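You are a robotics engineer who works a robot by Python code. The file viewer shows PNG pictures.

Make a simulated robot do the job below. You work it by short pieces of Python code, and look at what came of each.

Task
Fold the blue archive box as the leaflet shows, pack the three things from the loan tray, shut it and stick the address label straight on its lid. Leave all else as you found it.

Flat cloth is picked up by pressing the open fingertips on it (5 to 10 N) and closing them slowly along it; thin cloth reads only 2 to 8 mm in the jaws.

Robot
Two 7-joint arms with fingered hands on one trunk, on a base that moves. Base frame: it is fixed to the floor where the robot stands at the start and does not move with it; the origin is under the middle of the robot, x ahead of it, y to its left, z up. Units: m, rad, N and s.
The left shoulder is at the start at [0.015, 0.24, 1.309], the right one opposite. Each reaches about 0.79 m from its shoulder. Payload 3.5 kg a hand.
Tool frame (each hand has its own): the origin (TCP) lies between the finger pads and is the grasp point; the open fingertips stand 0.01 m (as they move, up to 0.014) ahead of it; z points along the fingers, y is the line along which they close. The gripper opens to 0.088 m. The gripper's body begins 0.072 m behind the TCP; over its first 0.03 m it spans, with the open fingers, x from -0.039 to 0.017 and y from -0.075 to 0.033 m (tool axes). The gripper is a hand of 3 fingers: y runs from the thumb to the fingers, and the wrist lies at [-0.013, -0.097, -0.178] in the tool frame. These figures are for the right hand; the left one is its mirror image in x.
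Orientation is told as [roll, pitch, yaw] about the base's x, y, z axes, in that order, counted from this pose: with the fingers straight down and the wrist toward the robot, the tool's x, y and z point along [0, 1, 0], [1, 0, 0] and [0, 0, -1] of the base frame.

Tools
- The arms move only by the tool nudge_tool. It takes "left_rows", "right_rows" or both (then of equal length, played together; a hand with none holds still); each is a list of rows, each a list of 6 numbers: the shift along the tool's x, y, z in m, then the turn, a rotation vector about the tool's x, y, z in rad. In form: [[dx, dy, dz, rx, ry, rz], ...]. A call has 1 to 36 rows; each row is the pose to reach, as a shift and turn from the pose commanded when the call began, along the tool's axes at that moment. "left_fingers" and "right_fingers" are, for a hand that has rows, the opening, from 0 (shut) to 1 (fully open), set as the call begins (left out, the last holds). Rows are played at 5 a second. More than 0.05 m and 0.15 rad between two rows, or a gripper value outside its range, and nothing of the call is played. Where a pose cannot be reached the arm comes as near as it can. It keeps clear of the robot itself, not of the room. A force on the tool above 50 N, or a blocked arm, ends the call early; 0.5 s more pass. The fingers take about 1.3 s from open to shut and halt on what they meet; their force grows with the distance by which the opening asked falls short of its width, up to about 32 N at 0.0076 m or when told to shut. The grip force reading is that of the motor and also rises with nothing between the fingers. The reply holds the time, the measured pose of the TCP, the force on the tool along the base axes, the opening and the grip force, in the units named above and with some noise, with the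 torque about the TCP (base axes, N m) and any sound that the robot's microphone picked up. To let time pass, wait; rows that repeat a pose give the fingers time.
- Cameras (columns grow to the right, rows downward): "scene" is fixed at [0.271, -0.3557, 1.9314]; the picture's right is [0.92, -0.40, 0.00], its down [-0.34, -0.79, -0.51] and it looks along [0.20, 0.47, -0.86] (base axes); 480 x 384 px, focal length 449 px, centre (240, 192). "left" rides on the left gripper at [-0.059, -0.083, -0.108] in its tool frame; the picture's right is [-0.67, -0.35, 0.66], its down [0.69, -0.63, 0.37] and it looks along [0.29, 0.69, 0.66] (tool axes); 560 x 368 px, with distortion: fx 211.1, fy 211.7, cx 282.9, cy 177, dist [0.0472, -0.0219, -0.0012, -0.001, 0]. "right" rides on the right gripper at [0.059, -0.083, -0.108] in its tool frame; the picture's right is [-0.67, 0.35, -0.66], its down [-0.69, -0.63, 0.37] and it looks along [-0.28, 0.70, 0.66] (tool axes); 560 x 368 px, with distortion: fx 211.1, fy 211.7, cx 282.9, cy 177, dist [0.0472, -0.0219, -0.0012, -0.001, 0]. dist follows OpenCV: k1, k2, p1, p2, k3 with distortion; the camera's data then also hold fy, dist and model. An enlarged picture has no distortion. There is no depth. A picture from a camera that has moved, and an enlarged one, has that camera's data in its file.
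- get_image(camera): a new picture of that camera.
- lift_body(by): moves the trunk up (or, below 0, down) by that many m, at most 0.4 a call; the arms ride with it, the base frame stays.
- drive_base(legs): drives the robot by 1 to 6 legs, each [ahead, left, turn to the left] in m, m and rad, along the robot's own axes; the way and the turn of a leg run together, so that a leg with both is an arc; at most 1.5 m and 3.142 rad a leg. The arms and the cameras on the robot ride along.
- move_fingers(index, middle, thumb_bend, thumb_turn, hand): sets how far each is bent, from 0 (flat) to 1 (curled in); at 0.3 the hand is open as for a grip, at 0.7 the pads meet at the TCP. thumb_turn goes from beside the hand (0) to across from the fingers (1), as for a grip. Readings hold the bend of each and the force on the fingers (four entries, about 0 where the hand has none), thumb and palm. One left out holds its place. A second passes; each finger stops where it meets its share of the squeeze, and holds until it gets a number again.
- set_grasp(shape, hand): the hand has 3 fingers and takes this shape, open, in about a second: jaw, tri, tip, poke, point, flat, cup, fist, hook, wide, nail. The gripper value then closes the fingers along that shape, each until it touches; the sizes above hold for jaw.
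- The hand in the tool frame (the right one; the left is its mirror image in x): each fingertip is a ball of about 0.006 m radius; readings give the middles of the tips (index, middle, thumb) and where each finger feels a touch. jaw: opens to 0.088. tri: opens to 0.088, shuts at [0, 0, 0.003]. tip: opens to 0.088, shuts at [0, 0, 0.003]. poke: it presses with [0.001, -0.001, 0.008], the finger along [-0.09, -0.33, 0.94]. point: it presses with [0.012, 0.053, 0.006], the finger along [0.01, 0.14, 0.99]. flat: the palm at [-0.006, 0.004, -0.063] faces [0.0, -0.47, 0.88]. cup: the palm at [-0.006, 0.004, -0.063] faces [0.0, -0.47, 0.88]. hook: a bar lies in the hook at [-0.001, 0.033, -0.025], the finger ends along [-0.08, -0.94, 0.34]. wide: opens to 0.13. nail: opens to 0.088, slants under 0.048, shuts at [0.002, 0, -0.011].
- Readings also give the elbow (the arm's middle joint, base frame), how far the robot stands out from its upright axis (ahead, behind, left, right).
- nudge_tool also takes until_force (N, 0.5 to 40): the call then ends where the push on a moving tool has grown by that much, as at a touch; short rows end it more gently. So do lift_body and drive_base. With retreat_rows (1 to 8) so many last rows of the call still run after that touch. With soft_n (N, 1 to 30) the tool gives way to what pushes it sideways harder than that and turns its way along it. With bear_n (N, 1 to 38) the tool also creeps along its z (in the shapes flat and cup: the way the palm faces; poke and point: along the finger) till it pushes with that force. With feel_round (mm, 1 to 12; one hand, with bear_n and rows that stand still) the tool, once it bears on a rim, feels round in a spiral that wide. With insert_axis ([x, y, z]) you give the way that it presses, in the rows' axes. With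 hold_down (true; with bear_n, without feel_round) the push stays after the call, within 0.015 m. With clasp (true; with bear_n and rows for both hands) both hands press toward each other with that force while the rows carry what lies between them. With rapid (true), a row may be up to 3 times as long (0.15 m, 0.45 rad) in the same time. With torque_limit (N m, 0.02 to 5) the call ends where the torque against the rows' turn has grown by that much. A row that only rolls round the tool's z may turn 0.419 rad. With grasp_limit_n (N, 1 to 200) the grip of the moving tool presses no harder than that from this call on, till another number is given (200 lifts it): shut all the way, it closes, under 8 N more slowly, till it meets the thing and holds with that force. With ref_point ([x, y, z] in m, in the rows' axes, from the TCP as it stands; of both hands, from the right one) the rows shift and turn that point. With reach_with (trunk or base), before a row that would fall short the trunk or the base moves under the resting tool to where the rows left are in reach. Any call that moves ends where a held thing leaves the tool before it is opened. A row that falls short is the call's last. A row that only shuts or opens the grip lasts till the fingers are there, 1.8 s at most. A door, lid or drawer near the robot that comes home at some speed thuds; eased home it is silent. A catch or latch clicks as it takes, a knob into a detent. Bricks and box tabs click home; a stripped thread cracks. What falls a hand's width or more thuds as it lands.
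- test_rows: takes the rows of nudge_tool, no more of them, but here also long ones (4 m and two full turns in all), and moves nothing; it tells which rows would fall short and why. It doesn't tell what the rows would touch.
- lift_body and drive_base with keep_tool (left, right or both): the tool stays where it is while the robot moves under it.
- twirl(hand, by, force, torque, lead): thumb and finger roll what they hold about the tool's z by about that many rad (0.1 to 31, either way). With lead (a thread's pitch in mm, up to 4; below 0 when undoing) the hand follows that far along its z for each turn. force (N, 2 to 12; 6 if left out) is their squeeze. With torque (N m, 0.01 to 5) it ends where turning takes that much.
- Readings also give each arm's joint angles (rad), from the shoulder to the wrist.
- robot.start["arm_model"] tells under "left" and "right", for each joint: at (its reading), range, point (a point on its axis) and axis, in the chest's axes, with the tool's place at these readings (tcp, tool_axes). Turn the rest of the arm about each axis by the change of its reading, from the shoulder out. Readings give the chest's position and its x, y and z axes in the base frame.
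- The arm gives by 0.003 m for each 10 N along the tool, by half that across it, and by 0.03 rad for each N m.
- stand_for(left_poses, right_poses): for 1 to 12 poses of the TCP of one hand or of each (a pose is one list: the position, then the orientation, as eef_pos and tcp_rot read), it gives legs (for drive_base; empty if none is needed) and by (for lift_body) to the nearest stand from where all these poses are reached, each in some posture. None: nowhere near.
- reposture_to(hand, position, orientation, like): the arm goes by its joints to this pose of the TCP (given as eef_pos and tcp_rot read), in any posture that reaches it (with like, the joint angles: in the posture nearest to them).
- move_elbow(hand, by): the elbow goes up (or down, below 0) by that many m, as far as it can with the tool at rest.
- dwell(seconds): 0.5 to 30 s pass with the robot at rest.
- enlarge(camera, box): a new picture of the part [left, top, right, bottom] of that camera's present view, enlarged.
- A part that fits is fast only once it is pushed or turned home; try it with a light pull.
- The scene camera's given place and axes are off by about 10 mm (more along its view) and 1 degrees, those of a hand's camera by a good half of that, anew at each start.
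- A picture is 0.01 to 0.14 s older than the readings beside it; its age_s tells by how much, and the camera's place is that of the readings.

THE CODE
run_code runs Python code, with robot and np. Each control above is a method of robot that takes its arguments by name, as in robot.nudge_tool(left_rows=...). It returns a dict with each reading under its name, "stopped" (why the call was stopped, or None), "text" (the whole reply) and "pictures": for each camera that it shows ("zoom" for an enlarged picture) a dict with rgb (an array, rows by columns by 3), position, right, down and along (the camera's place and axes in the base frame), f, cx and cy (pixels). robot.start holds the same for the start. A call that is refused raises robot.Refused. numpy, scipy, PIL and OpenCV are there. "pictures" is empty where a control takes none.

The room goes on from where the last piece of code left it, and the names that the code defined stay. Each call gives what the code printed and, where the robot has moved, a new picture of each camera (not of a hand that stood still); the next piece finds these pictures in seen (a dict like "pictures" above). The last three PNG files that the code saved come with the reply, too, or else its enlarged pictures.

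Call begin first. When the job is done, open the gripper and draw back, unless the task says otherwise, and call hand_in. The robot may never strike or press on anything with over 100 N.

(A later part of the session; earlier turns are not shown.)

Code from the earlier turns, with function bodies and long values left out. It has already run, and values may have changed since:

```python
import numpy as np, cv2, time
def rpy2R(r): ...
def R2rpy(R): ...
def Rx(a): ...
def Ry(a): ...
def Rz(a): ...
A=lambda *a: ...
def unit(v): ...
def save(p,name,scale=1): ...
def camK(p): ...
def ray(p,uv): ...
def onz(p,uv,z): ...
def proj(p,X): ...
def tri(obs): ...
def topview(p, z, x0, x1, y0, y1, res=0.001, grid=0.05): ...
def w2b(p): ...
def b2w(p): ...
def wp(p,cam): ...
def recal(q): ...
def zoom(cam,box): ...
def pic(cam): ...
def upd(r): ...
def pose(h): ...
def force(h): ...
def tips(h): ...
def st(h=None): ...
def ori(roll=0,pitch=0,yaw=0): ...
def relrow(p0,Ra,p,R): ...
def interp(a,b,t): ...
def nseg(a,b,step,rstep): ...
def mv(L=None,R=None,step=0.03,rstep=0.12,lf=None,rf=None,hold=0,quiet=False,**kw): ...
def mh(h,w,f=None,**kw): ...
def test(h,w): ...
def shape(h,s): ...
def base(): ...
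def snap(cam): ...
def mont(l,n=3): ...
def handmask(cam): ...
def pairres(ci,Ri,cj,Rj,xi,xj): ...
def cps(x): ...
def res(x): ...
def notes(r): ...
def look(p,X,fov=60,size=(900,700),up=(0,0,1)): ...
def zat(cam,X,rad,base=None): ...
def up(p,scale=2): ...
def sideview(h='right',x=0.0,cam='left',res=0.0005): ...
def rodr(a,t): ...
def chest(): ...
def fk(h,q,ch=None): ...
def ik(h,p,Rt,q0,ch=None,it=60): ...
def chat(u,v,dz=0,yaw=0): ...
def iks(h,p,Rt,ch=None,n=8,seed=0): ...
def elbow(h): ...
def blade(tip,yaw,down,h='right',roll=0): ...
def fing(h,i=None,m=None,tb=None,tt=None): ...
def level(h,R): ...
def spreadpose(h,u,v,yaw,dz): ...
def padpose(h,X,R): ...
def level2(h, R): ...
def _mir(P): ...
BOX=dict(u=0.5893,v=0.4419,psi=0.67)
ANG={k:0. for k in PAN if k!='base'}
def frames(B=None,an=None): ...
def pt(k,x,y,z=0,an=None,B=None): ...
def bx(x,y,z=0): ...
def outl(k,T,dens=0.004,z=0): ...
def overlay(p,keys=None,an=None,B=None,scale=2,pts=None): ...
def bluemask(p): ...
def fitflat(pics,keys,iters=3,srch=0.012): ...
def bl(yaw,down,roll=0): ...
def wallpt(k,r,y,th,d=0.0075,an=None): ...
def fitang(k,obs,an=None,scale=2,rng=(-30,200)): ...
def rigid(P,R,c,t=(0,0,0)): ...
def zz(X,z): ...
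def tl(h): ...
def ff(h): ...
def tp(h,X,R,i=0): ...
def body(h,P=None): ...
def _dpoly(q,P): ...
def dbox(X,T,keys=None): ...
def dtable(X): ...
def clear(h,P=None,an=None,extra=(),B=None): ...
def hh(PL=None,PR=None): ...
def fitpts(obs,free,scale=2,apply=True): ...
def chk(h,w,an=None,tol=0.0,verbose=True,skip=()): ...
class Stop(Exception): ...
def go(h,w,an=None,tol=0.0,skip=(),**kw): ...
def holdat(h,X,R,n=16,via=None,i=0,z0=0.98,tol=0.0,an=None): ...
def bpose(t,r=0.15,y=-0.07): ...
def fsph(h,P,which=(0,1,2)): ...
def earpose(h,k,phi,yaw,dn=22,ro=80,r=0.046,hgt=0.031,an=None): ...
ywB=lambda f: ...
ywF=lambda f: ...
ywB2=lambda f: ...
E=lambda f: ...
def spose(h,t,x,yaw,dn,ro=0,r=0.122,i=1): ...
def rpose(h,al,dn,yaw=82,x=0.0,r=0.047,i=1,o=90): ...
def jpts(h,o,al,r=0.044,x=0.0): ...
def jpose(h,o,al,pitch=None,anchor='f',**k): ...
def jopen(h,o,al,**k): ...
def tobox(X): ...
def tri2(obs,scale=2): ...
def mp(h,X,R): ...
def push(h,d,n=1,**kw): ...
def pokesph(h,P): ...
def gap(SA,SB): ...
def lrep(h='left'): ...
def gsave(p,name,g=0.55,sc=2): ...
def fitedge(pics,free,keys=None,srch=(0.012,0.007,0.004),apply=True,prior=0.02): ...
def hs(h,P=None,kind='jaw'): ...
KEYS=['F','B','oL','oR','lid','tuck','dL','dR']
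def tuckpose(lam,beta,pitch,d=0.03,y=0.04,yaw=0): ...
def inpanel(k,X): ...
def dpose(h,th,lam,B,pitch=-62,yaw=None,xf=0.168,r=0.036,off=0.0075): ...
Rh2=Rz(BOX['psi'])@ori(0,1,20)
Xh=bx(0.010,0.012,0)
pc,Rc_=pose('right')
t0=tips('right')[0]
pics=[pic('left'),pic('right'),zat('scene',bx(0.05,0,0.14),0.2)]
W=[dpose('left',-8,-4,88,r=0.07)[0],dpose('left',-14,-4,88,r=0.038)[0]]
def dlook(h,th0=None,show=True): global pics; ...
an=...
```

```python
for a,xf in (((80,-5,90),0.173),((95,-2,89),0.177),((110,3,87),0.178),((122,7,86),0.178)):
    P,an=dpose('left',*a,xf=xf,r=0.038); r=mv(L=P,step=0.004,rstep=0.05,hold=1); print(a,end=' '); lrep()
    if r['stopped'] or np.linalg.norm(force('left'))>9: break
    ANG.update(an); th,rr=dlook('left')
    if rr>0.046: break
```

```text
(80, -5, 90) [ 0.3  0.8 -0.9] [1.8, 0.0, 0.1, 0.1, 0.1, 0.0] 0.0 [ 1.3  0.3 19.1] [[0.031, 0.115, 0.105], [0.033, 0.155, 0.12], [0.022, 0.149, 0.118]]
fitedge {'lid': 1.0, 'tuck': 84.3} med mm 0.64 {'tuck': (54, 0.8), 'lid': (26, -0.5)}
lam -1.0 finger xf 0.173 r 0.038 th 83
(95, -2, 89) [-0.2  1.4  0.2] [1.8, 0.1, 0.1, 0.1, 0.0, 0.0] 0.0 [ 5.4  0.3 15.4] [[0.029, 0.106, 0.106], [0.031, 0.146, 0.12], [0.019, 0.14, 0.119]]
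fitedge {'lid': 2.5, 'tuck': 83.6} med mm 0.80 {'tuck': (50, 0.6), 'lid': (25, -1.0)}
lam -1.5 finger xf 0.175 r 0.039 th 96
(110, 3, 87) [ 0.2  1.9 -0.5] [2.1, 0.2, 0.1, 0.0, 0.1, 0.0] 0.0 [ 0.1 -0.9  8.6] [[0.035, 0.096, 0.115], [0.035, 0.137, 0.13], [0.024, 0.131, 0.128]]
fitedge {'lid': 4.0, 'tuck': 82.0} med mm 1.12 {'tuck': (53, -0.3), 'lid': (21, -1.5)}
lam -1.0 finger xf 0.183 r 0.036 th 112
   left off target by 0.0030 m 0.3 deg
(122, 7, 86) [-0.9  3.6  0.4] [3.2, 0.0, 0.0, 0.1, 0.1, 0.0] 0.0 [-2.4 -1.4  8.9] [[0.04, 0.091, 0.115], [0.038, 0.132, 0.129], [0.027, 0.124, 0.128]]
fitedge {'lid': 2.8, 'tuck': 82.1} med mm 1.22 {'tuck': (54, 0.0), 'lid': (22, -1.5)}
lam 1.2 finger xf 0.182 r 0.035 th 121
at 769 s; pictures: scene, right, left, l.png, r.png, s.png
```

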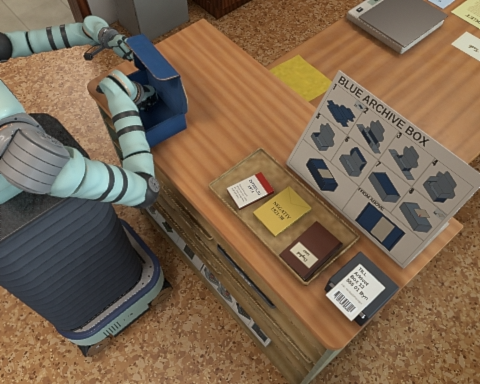

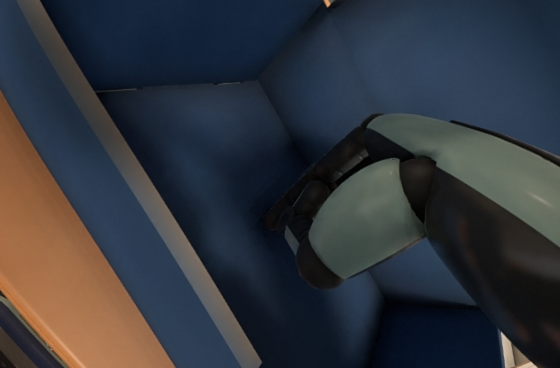

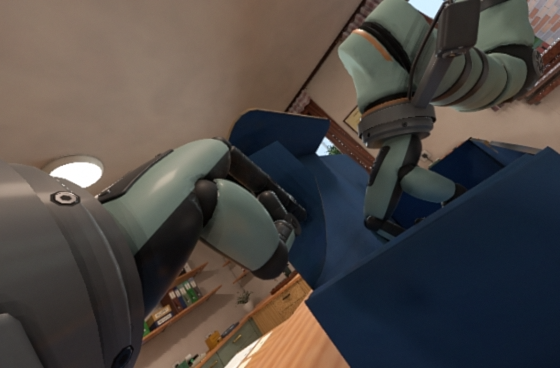

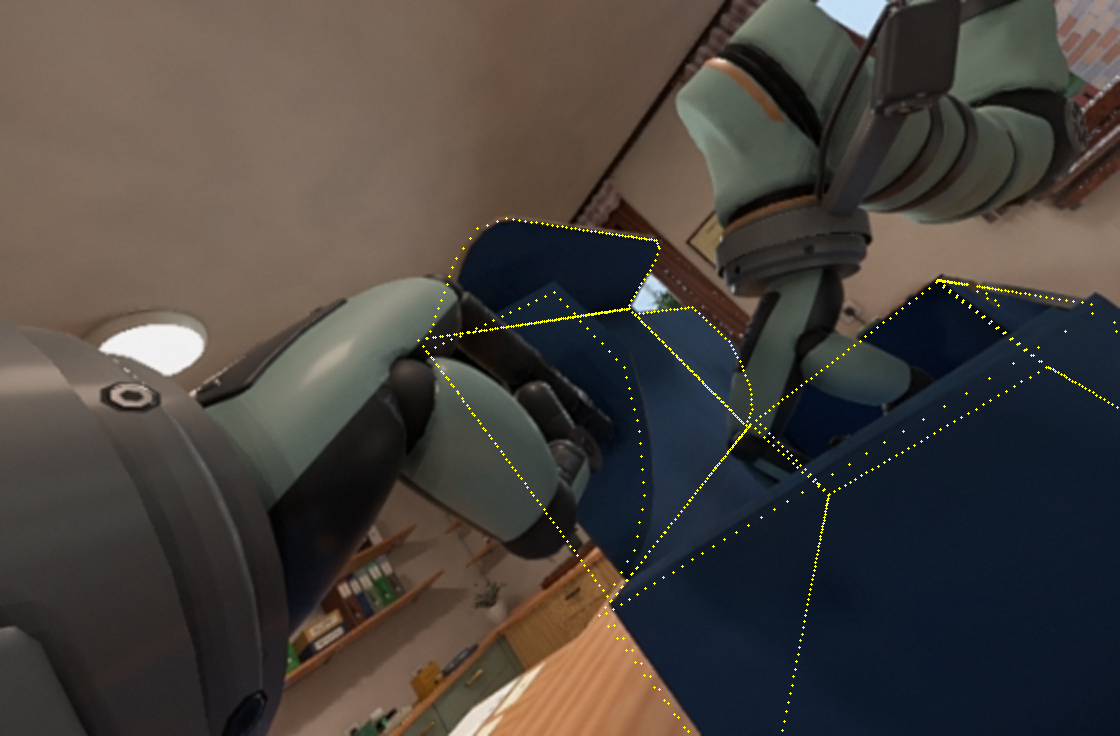

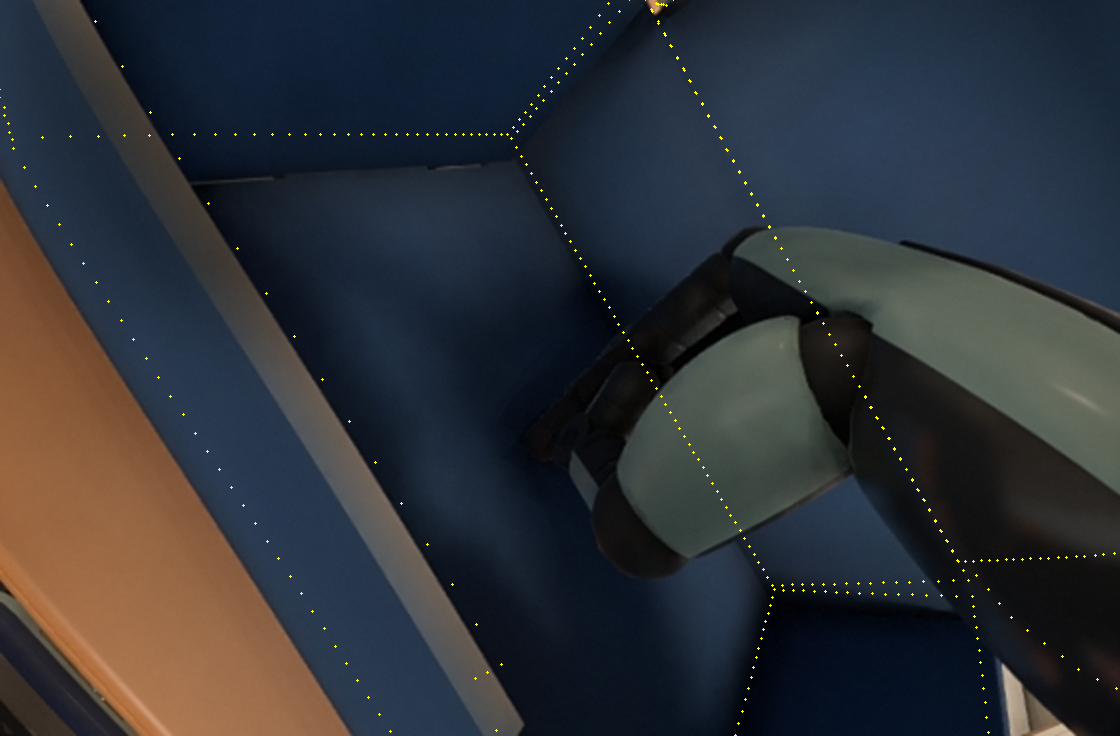

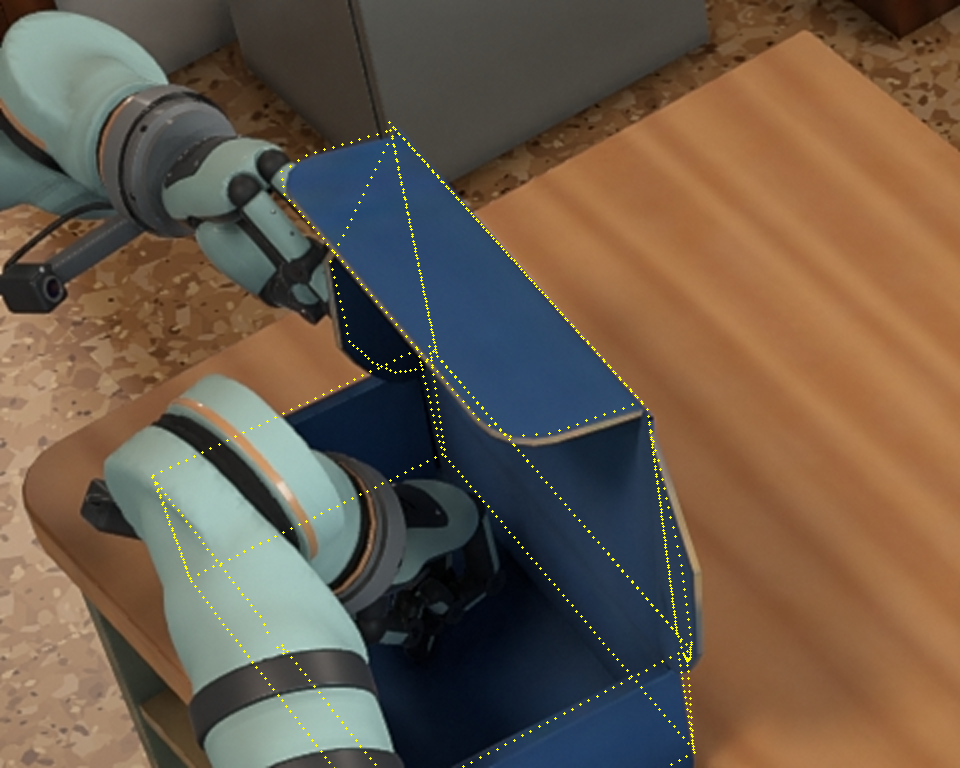

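```python
mh('right',(None,None),hold=6,bear_n=16,quiet=True); lrep('right'); print(tl('right')[0])
pics=[pic('left'),pic('right'),zat('scene',bx(0.05,0,0.14),0.2)]
fitedge(pics,['u','v','psi','B','lid','tuck','dR'],keys=['F','B','oL','oR','lid','tuck','dR'],srch=(0.01,0.006,0.004))
th,rr=dlook('left',show=False)
for t_ in (130,137,143):
    P,an=dpose('left',t_,90-ANG['B']-ANG['lid']+2,ANG['B'],xf=0.182,r=0.037); print(clear('left',P,an,extra=pokesph('left',P))[:2])
    r=mv(L=P,step=0.003,rstep=0.05,hold=1); print(t_,end=' '); lrep()
    if r['stopped'] or np.linalg.norm(force('left'))>9: break
    ANG.update(an); th,rr=dlook('left')
    if rr>0.048: break
```

```text
[ 1.  -1.3 17.1] [17.1, 0.1, 0.0, 0.1, 0.0, 0.0] 0.0 [ 0.1  2.1 -0.6] [[-0.004, 0.008, 0.009], [0.006, 0.0, 0.046], [0.003, 0.011, 0.041]]
[ 0.0041 -0.0099 -0.0025]
fitedge {'u': 0.5321, 'v': 0.4402, 'psi': -6.1, 'B': 87.0, 'lid': 1.6, 'tuck': 83.1, 'dR': 16.3} med mm 0.85 {'F': (29, 1.2), 'B': (11, -0.4), 'oL': (9, -1.2), 'oR': (11, 0.4), 'lid': (24, -1.1), 'tuck': (50, 0.4), 'dR': (17, -0.2)}
fitedge {'lid': 1.6, 'tuck': 82.8} med mm 0.99 {'tuck': (54, 0.5), 'lid': (24, -1.0)}
lam 1.5 finger xf 0.180 r 0.033 th 117
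[(0.007, 'pk3', 'dL'), (0.008, 'pk0', 'dL')]
130 [-1.2  1.9 -0.1] [2.7, 0.0, 0.0, 0.0, 0.0, 0.0] 0.0 [-7.2 -2.9 21. ] [[0.039, 0.084, 0.116], [0.036, 0.124, 0.131], [0.026, 0.116, 0.13]]
fitedge {'lid': 1.0, 'tuck': 83.6} med mm 0.89 {'tuck': (57, 0.1), 'lid': (24, -1.1)}
lam 2.1 finger xf 0.183 r 0.039 th 130
[(0.005, 'pk3', 'dL'), (0.007, 'pk0', 'dL')]
137 [-0.3  2.8 -1.3] [2.7, 0.0, 0.0, 0.0, 0.0, 0.0] 0.0 [-7.5 -3.  23.9] [[0.045, 0.079, 0.117], [0.041, 0.12, 0.131], [0.03, 0.113, 0.13]]
fitedge {'lid': -1.2, 'tuck': 85.2} med mm 1.00 {'tuck': (54, -0.0), 'lid': (22, -1.1)}
lam 4.3 finger xf 0.183 r 0.037 th 139
[(0.006, 'pk3', 'dL'), (0.009, 'pk0', 'dL')]
143 [0.8 1.  0. ] [1.7, 0.1, 0.1, 0.1, 0.1, 0.1] 0.0 [-7.1 -1.8 27.8] [[0.048, 0.078, 0.116], [0.043, 0.119, 0.13], [0.033, 0.111, 0.129]]
fitedge {'lid': -4.4, 'tuck': 89.8} med mm 1.47 {'tuck': (36, -0.9), 'lid': (15, -0.7)}
lam 7.4 finger xf 0.180 r 0.038 th 141
at 774 s; pictures: scene, right, left, l.png, r.png, s.png
```

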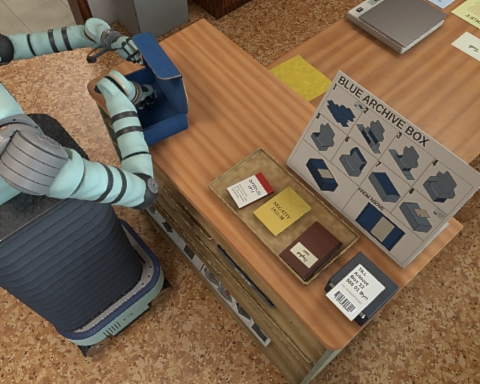

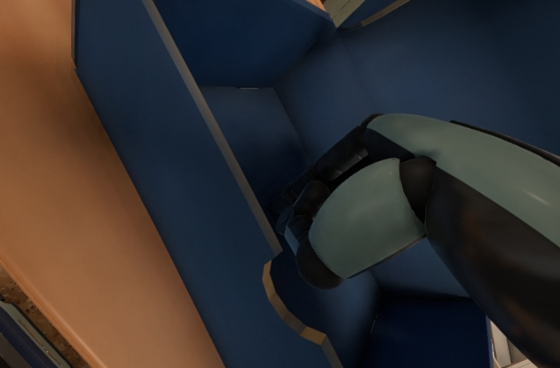

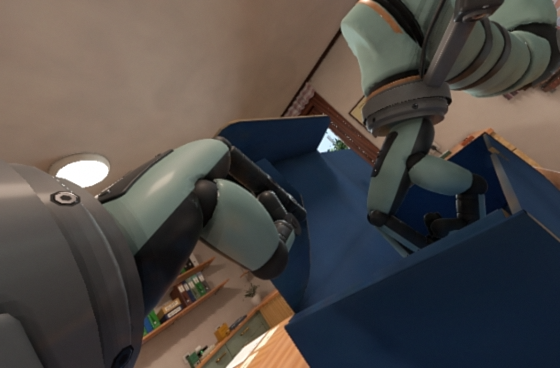

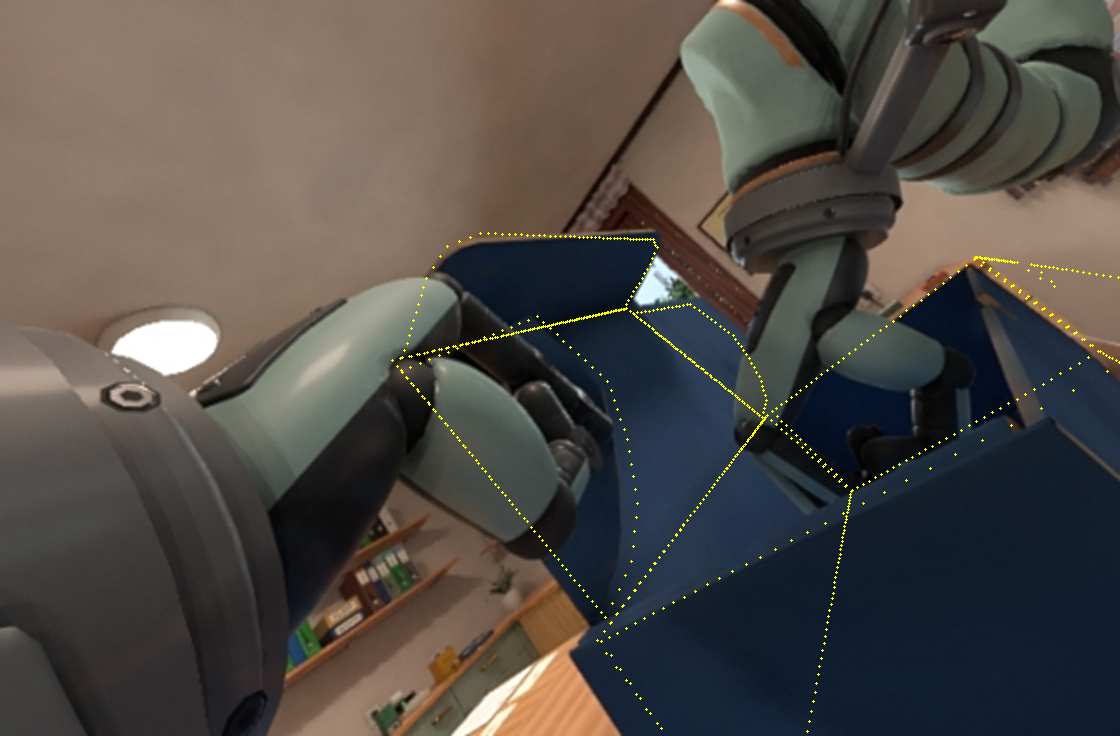

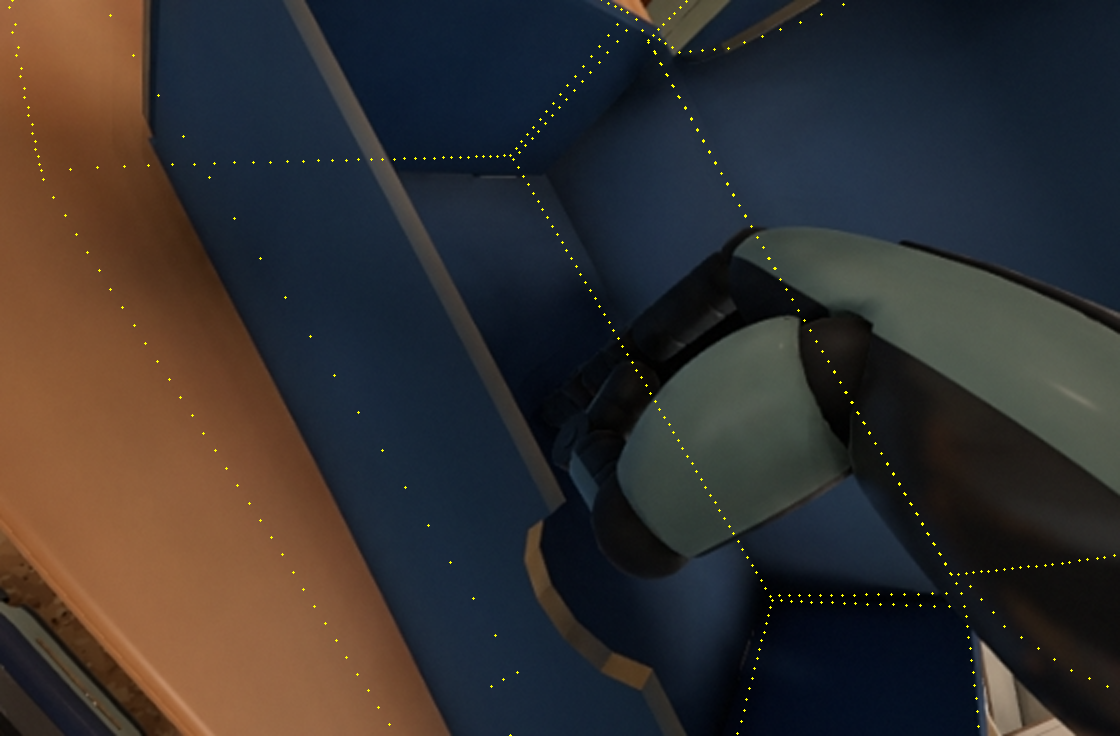

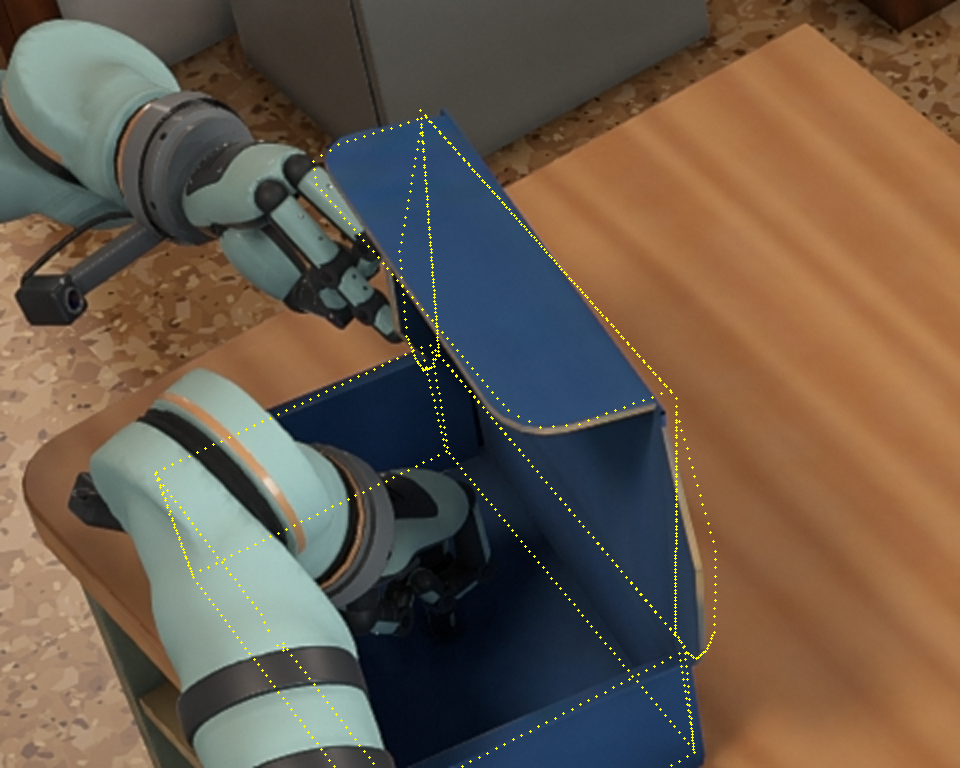

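```python
r=push('right',(0.001,0,0.002),1,hold=2); lrep('right')
pics=[pic('left'),pic('right'),zat('scene',bx(0.05,0,0.14),0.2)]
BOX.update(psi=-12,u=0.54); ANG.update(lid=0,tuck=83)
fitedge(pics,['u','v','psi','B','lid','tuck','dR'],keys=['F','B','oL','oR','lid','tuck','dR'],srch=(0.015,0.01,0.006,0.004))
th,rr=dlook('left')
```

```text
[-1.8  1.  24.3] [23.8, 0.0, 0.0, 0.0, 0.0, 0.0] 0.0 [-1.3  1.6 -0.1] [[0.013, 0.015, 0.006], [0.007, 0.004, 0.049], [0.004, 0.015, 0.045]]
fitedge {'u': 0.5447, 'v': 0.4419, 'psi': -10.7, 'B': 78.3, 'lid': 14.2, 'tuck': 77.3, 'dR': 16.3} med mm 0.52 {'F': (20, 0.1), 'B': (3, 1.2), 'oL': (14, -0.9), 'oR': (14, -0.6), 'lid': (32, -1.4), 'tuck': (50, -0.1), 'dR': (0, 0.0)}
fitedge {'lid': 14.2, 'tuck': 77.3} med mm 0.46 {'tuck': (51, -0.1), 'lid': (32, -1.4)}
lam -2.5 finger xf 0.188 r 0.057 th 124
at 775 s; pictures: scene, l.png, r.png, s.png
```

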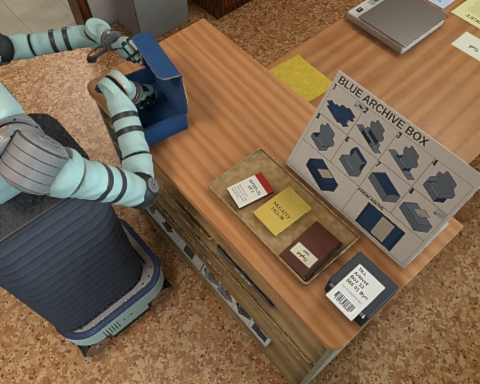

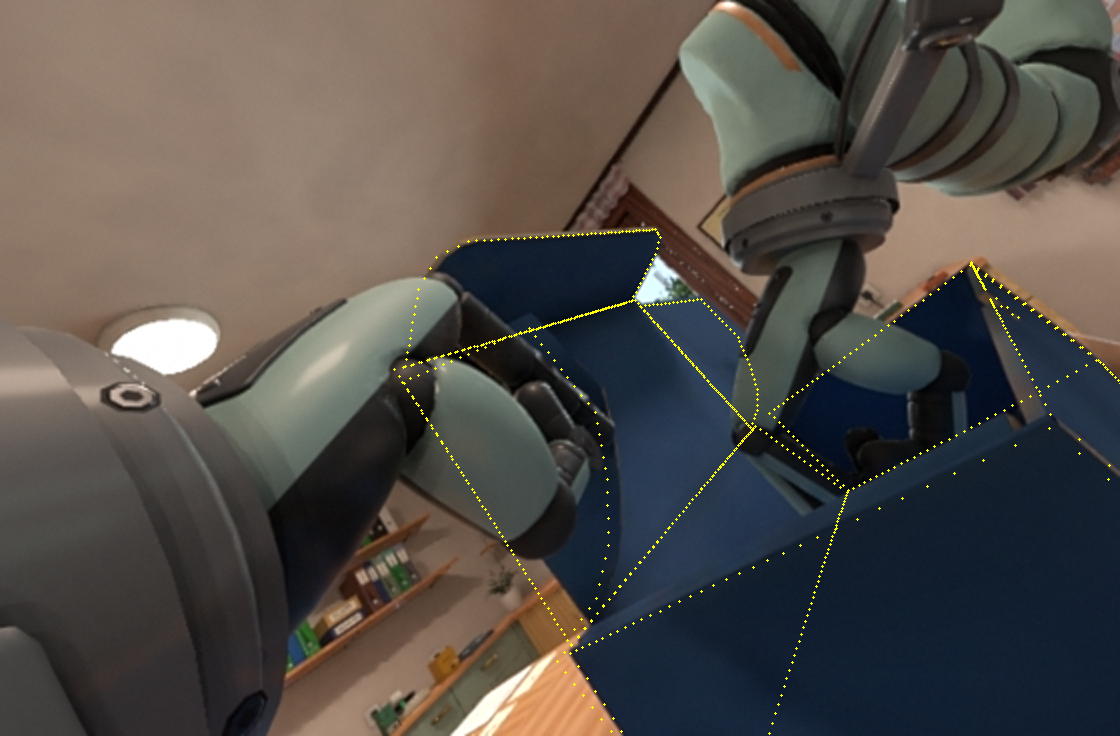

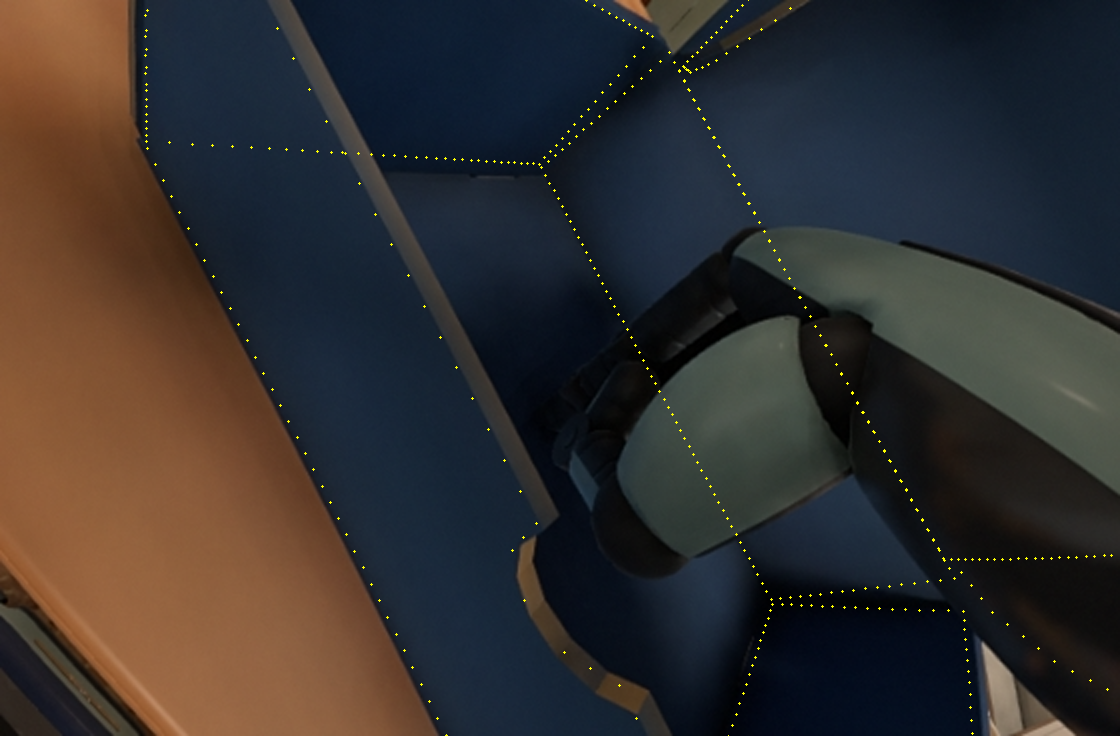

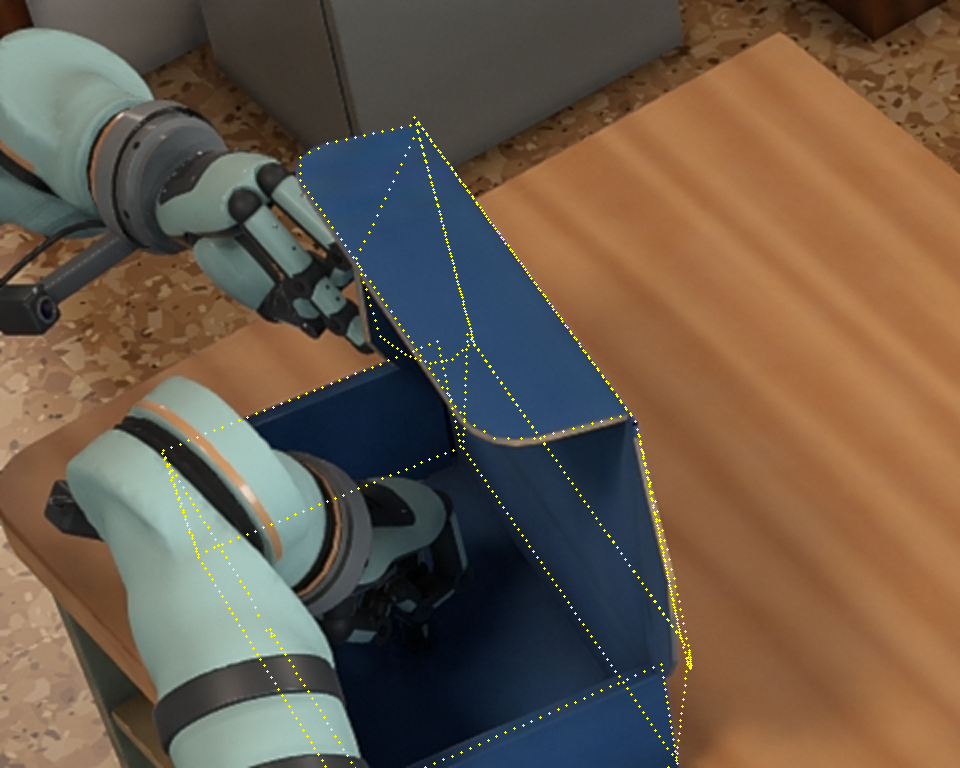

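```python
ANG.update(B=85,lid=3,tuck=83)
fitedge(pics,['u','v','psi','lid','tuck'],keys=['F','B','oL','oR','lid','tuck','dR'],srch=(0.01,0.006,0.004))
th,rr=dlook('left',show=False)
r=push('right',(0,0,0.0015),1,hold=1)
for t_,r_ in ((th-2,0.041),(136,0.04),(142,0.04),(146,0.04)):
    P,an=dpose('left',t_,90-ANG['B']-ANG['lid']+1,ANG['B'],xf=0.186,r=r_,yaw=68); print(clear('left',P,an,extra=pokesph('left',P))[:2])
    r=mv(L=P,step=0.003,rstep=0.05,hold=1); print(round(t_),end=' '); lrep()
    if r['stopped'] or np.linalg.norm(force('left'))>9: break
    ANG.update(an)
    pics=[pic('left'),pic('right'),zat('scene',bx(0.05,0,0.14),0.2)]
    fitedge(pics,['u','v','psi','lid'],keys=['F','oL','oR','lid','tuck'],srch=(0.01,0.006,0.004))
    th,rr=dlook('left')
    if rr>0.052: break
```

```text
fitedge {'u': 0.5446, 'v': 0.4416, 'psi': -10.8, 'lid': 4.1, 'tuck': 81.9} med mm 0.63 {'F': (19, 0.2), 'B': (10, -0.3), 'oL': (14, -1.1), 'oR': (15, -0.4), 'lid': (27, -1.4), 'tuck': (47, 0.2), 'dR': (9, -0.5)}
fitedge {'lid': 4.1, 'tuck': 82.0} med mm 0.83 {'tuck': (50, 0.2), 'lid': (27, -1.4)}
lam 0.9 finger xf 0.184 r 0.052 th 127
[(0.008, 'pk0', 'dL'), (0.009, 'pk3', 'dL')]
125 [-1.2  1.5  0.1] [1.9, 0.1, 0.0, 0.0, 0.1, 0.1] 0.0 [ 4.4 -0.4 12.7] [[0.039, 0.086, 0.119], [0.032, 0.126, 0.134], [0.022, 0.117, 0.133]]
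fitedge {'u': 0.5404, 'v': 0.4392, 'psi': -11.2, 'lid': 2.3} med mm 0.83 {'F': (17, -0.0), 'oL': (15, -1.5), 'oR': (10, -0.0), 'lid': (29, -1.1), 'tuck': (59, 0.2)}
fitedge {'lid': 2.3, 'tuck': 82.6} med mm 0.82 {'tuck': (55, 0.1), 'lid': (29, -1.2)}
lam 2.7 finger xf 0.185 r 0.036 th 124
[(0.007, 'pk3', 'dL'), (0.008, 'pk0', 'dL')]
136 [0.1 2.6 0.2] [2.4, 0.0, 0.1, 0.1, 0.0, 0.0] 0.0 [ 1.6 -1.4  9.2] [[0.043, 0.079, 0.121], [0.036, 0.119, 0.136], [0.026, 0.11, 0.135]]
fitedge {'u': 0.5398, 'v': 0.4375, 'psi': -11.1, 'lid': 2.6} med mm 1.00 {'F': (31, -0.1), 'oL': (15, -1.5), 'oR': (6, 0.3), 'lid': (31, -0.9), 'tuck': (61, 0.2)}
fitedge {'lid': 2.5, 'tuck': 83.5} med mm 1.02 {'tuck': (53, 0.3), 'lid': (32, -0.8)}
lam 2.5 finger xf 0.188 r 0.039 th 135
[(0.005, 'pk3', 'dL'), (0.008, 'pk0', 'dL')]
142 [-1.7  3.2  0.3] [2.8, 0.0, 0.1, 0.0, 0.0, 0.1] 0.0 [ 0.5 -1.   8.6] [[0.046, 0.075, 0.12], [0.039, 0.115, 0.133], [0.029, 0.107, 0.132]]
fitedge {'u': 0.5387, 'v': 0.4384, 'psi': -12.0, 'lid': -0.8} med mm 1.00 {'F': (29, 0.0), 'oL': (14, -1.2), 'oR': (12, 0.4), 'lid': (27, -1.2), 'tuck': (58, 0.2)}
fitedge {'lid': -1.0, 'tuck': 85.0} med mm 0.85 {'tuck': (56, 0.2), 'lid': (27, -1.1)}
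lam 6.0 finger xf 0.184 r 0.043 th 140
[(0.006, 'pk3', 'dL'), (0.008, 'pk0', 'dL')]
146 [-0.2  3.1  0.2] [3.0, 0.0, 0.1, 0.0, 0.0, 0.0] 0.0 [ 1.  -1.6 10.2] [[0.051, 0.074, 0.121], [0.043, 0.113, 0.136], [0.034, 0.105, 0.135]]
fitedge {'u': 0.5387, 'v': 0.4382, 'psi': -12.0, 'lid': -4.9} med mm 0.94 {'F': (27, 0.0), 'oL': (14, -1.4), 'oR': (12, 0.1), 'lid': (24, -1.1), 'tuck': (56, 0.5)}
fitedge {'lid': -5.0, 'tuck': 86.3} med mm 0.83 {'tuck': (53, 0.3), 'lid': (24, -0.8)}
lam 10.0 finger xf 0.184 r 0.042 th 142
at 782 s; pictures: scene, right, left, l.png, r.png, s.png
```

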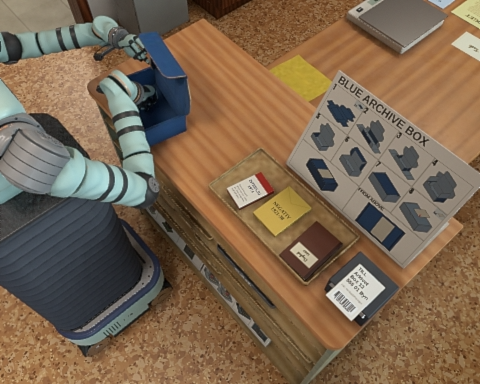

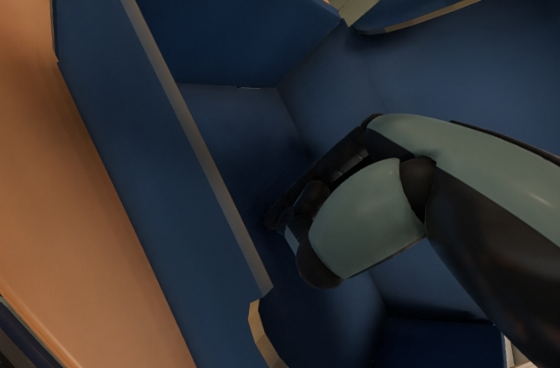

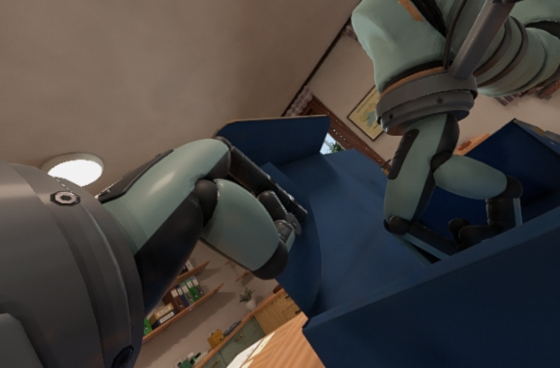

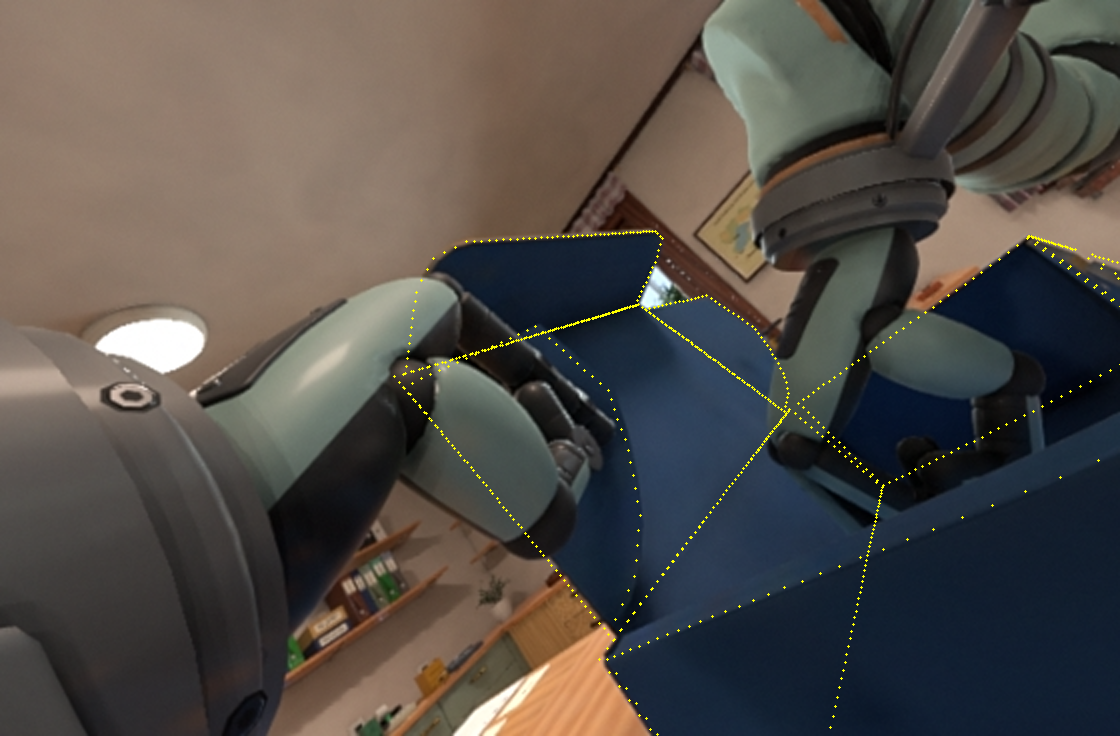

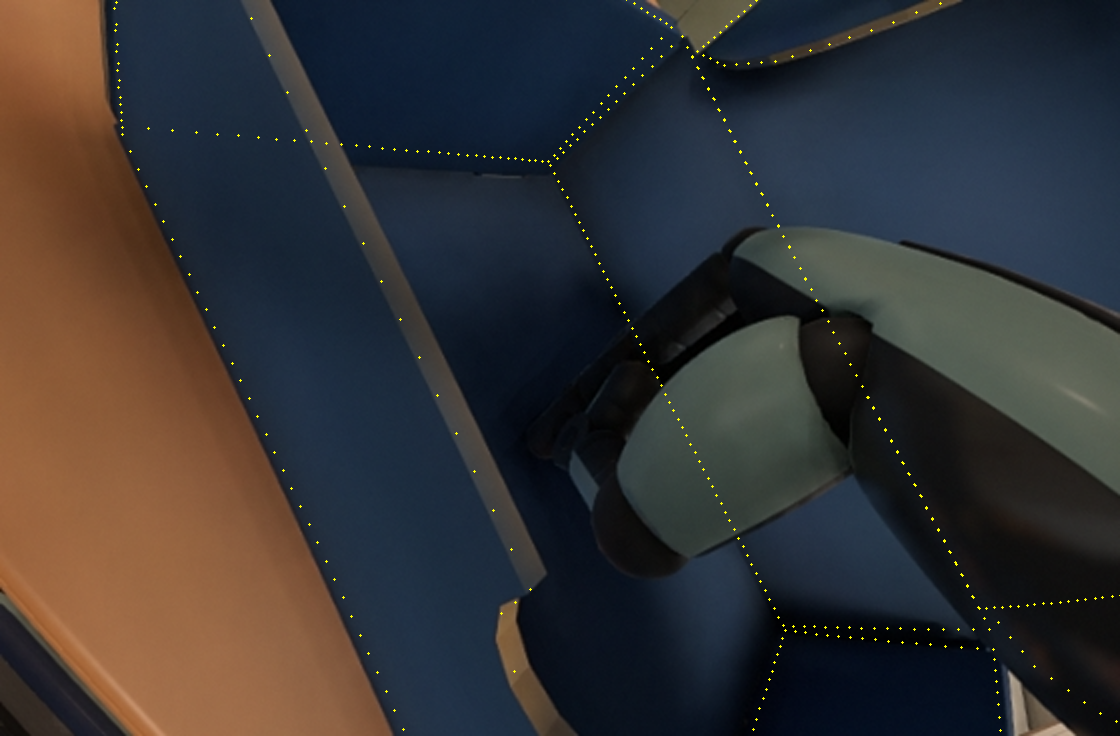

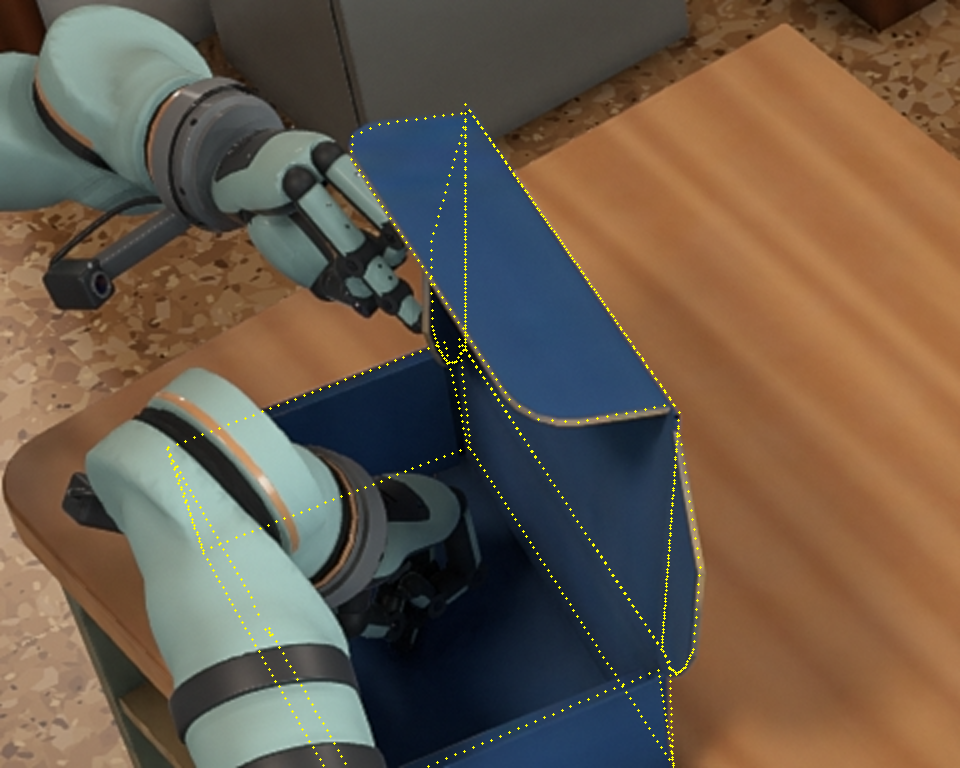

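```python
W=[dpose('left',t_,l_,85,xf=0.186,r=0.04,yaw=70)[0] for t_,l_ in ((125,6),(105,3),(85,2))]
mv(L=W,step=0.005); lrep()
pc,Rc_=pose('left'); Rb=Rz(BOX['psi'])
mv(L=[(pc+Rb@A(-0.01,0.05,0.01),Rc_)],step=0.015)
ANG.update(dL=98,lid=0)
pics=[pic('left'),pic('right'),zat('scene',bx(0.05,0,0.14),0.2)]
fitedge(pics,['u','v','psi','lid','tuck','dR'],keys=['F','oL','oR','lid','tuck','dR'],srch=(0.015,0.01,0.006,0.004))
save(overlay(pics[0],KEYS),'l.png'); save(overlay(pics[1],KEYS),'r.png'); save(overlay(pics[2],KEYS),'s.png')
```

```text
[0.6 0.4 0.7] [0.0, 0.1, 0.0, 0.0, 0.1, 0.1] 0.0 [ 0.4 -1.1  8.7] [[0.033, 0.112, 0.118], [0.029, 0.152, 0.135], [0.019, 0.144, 0.133]]
fitedge {'u': 0.5381, 'v': 0.4387, 'psi': -12.5, 'lid': -2.5, 'tuck': 84.4, 'dR': 14.8} med mm 0.77 {'F': (17, 0.2), 'oL': (28, -1.4), 'oR': (12, -0.9), 'lid': (26, -1.3), 'tuck': (52, 0.1), 'dR': (27, -0.9)}
at 786 s; pictures: scene, left, l.png, r.png, s.png
```

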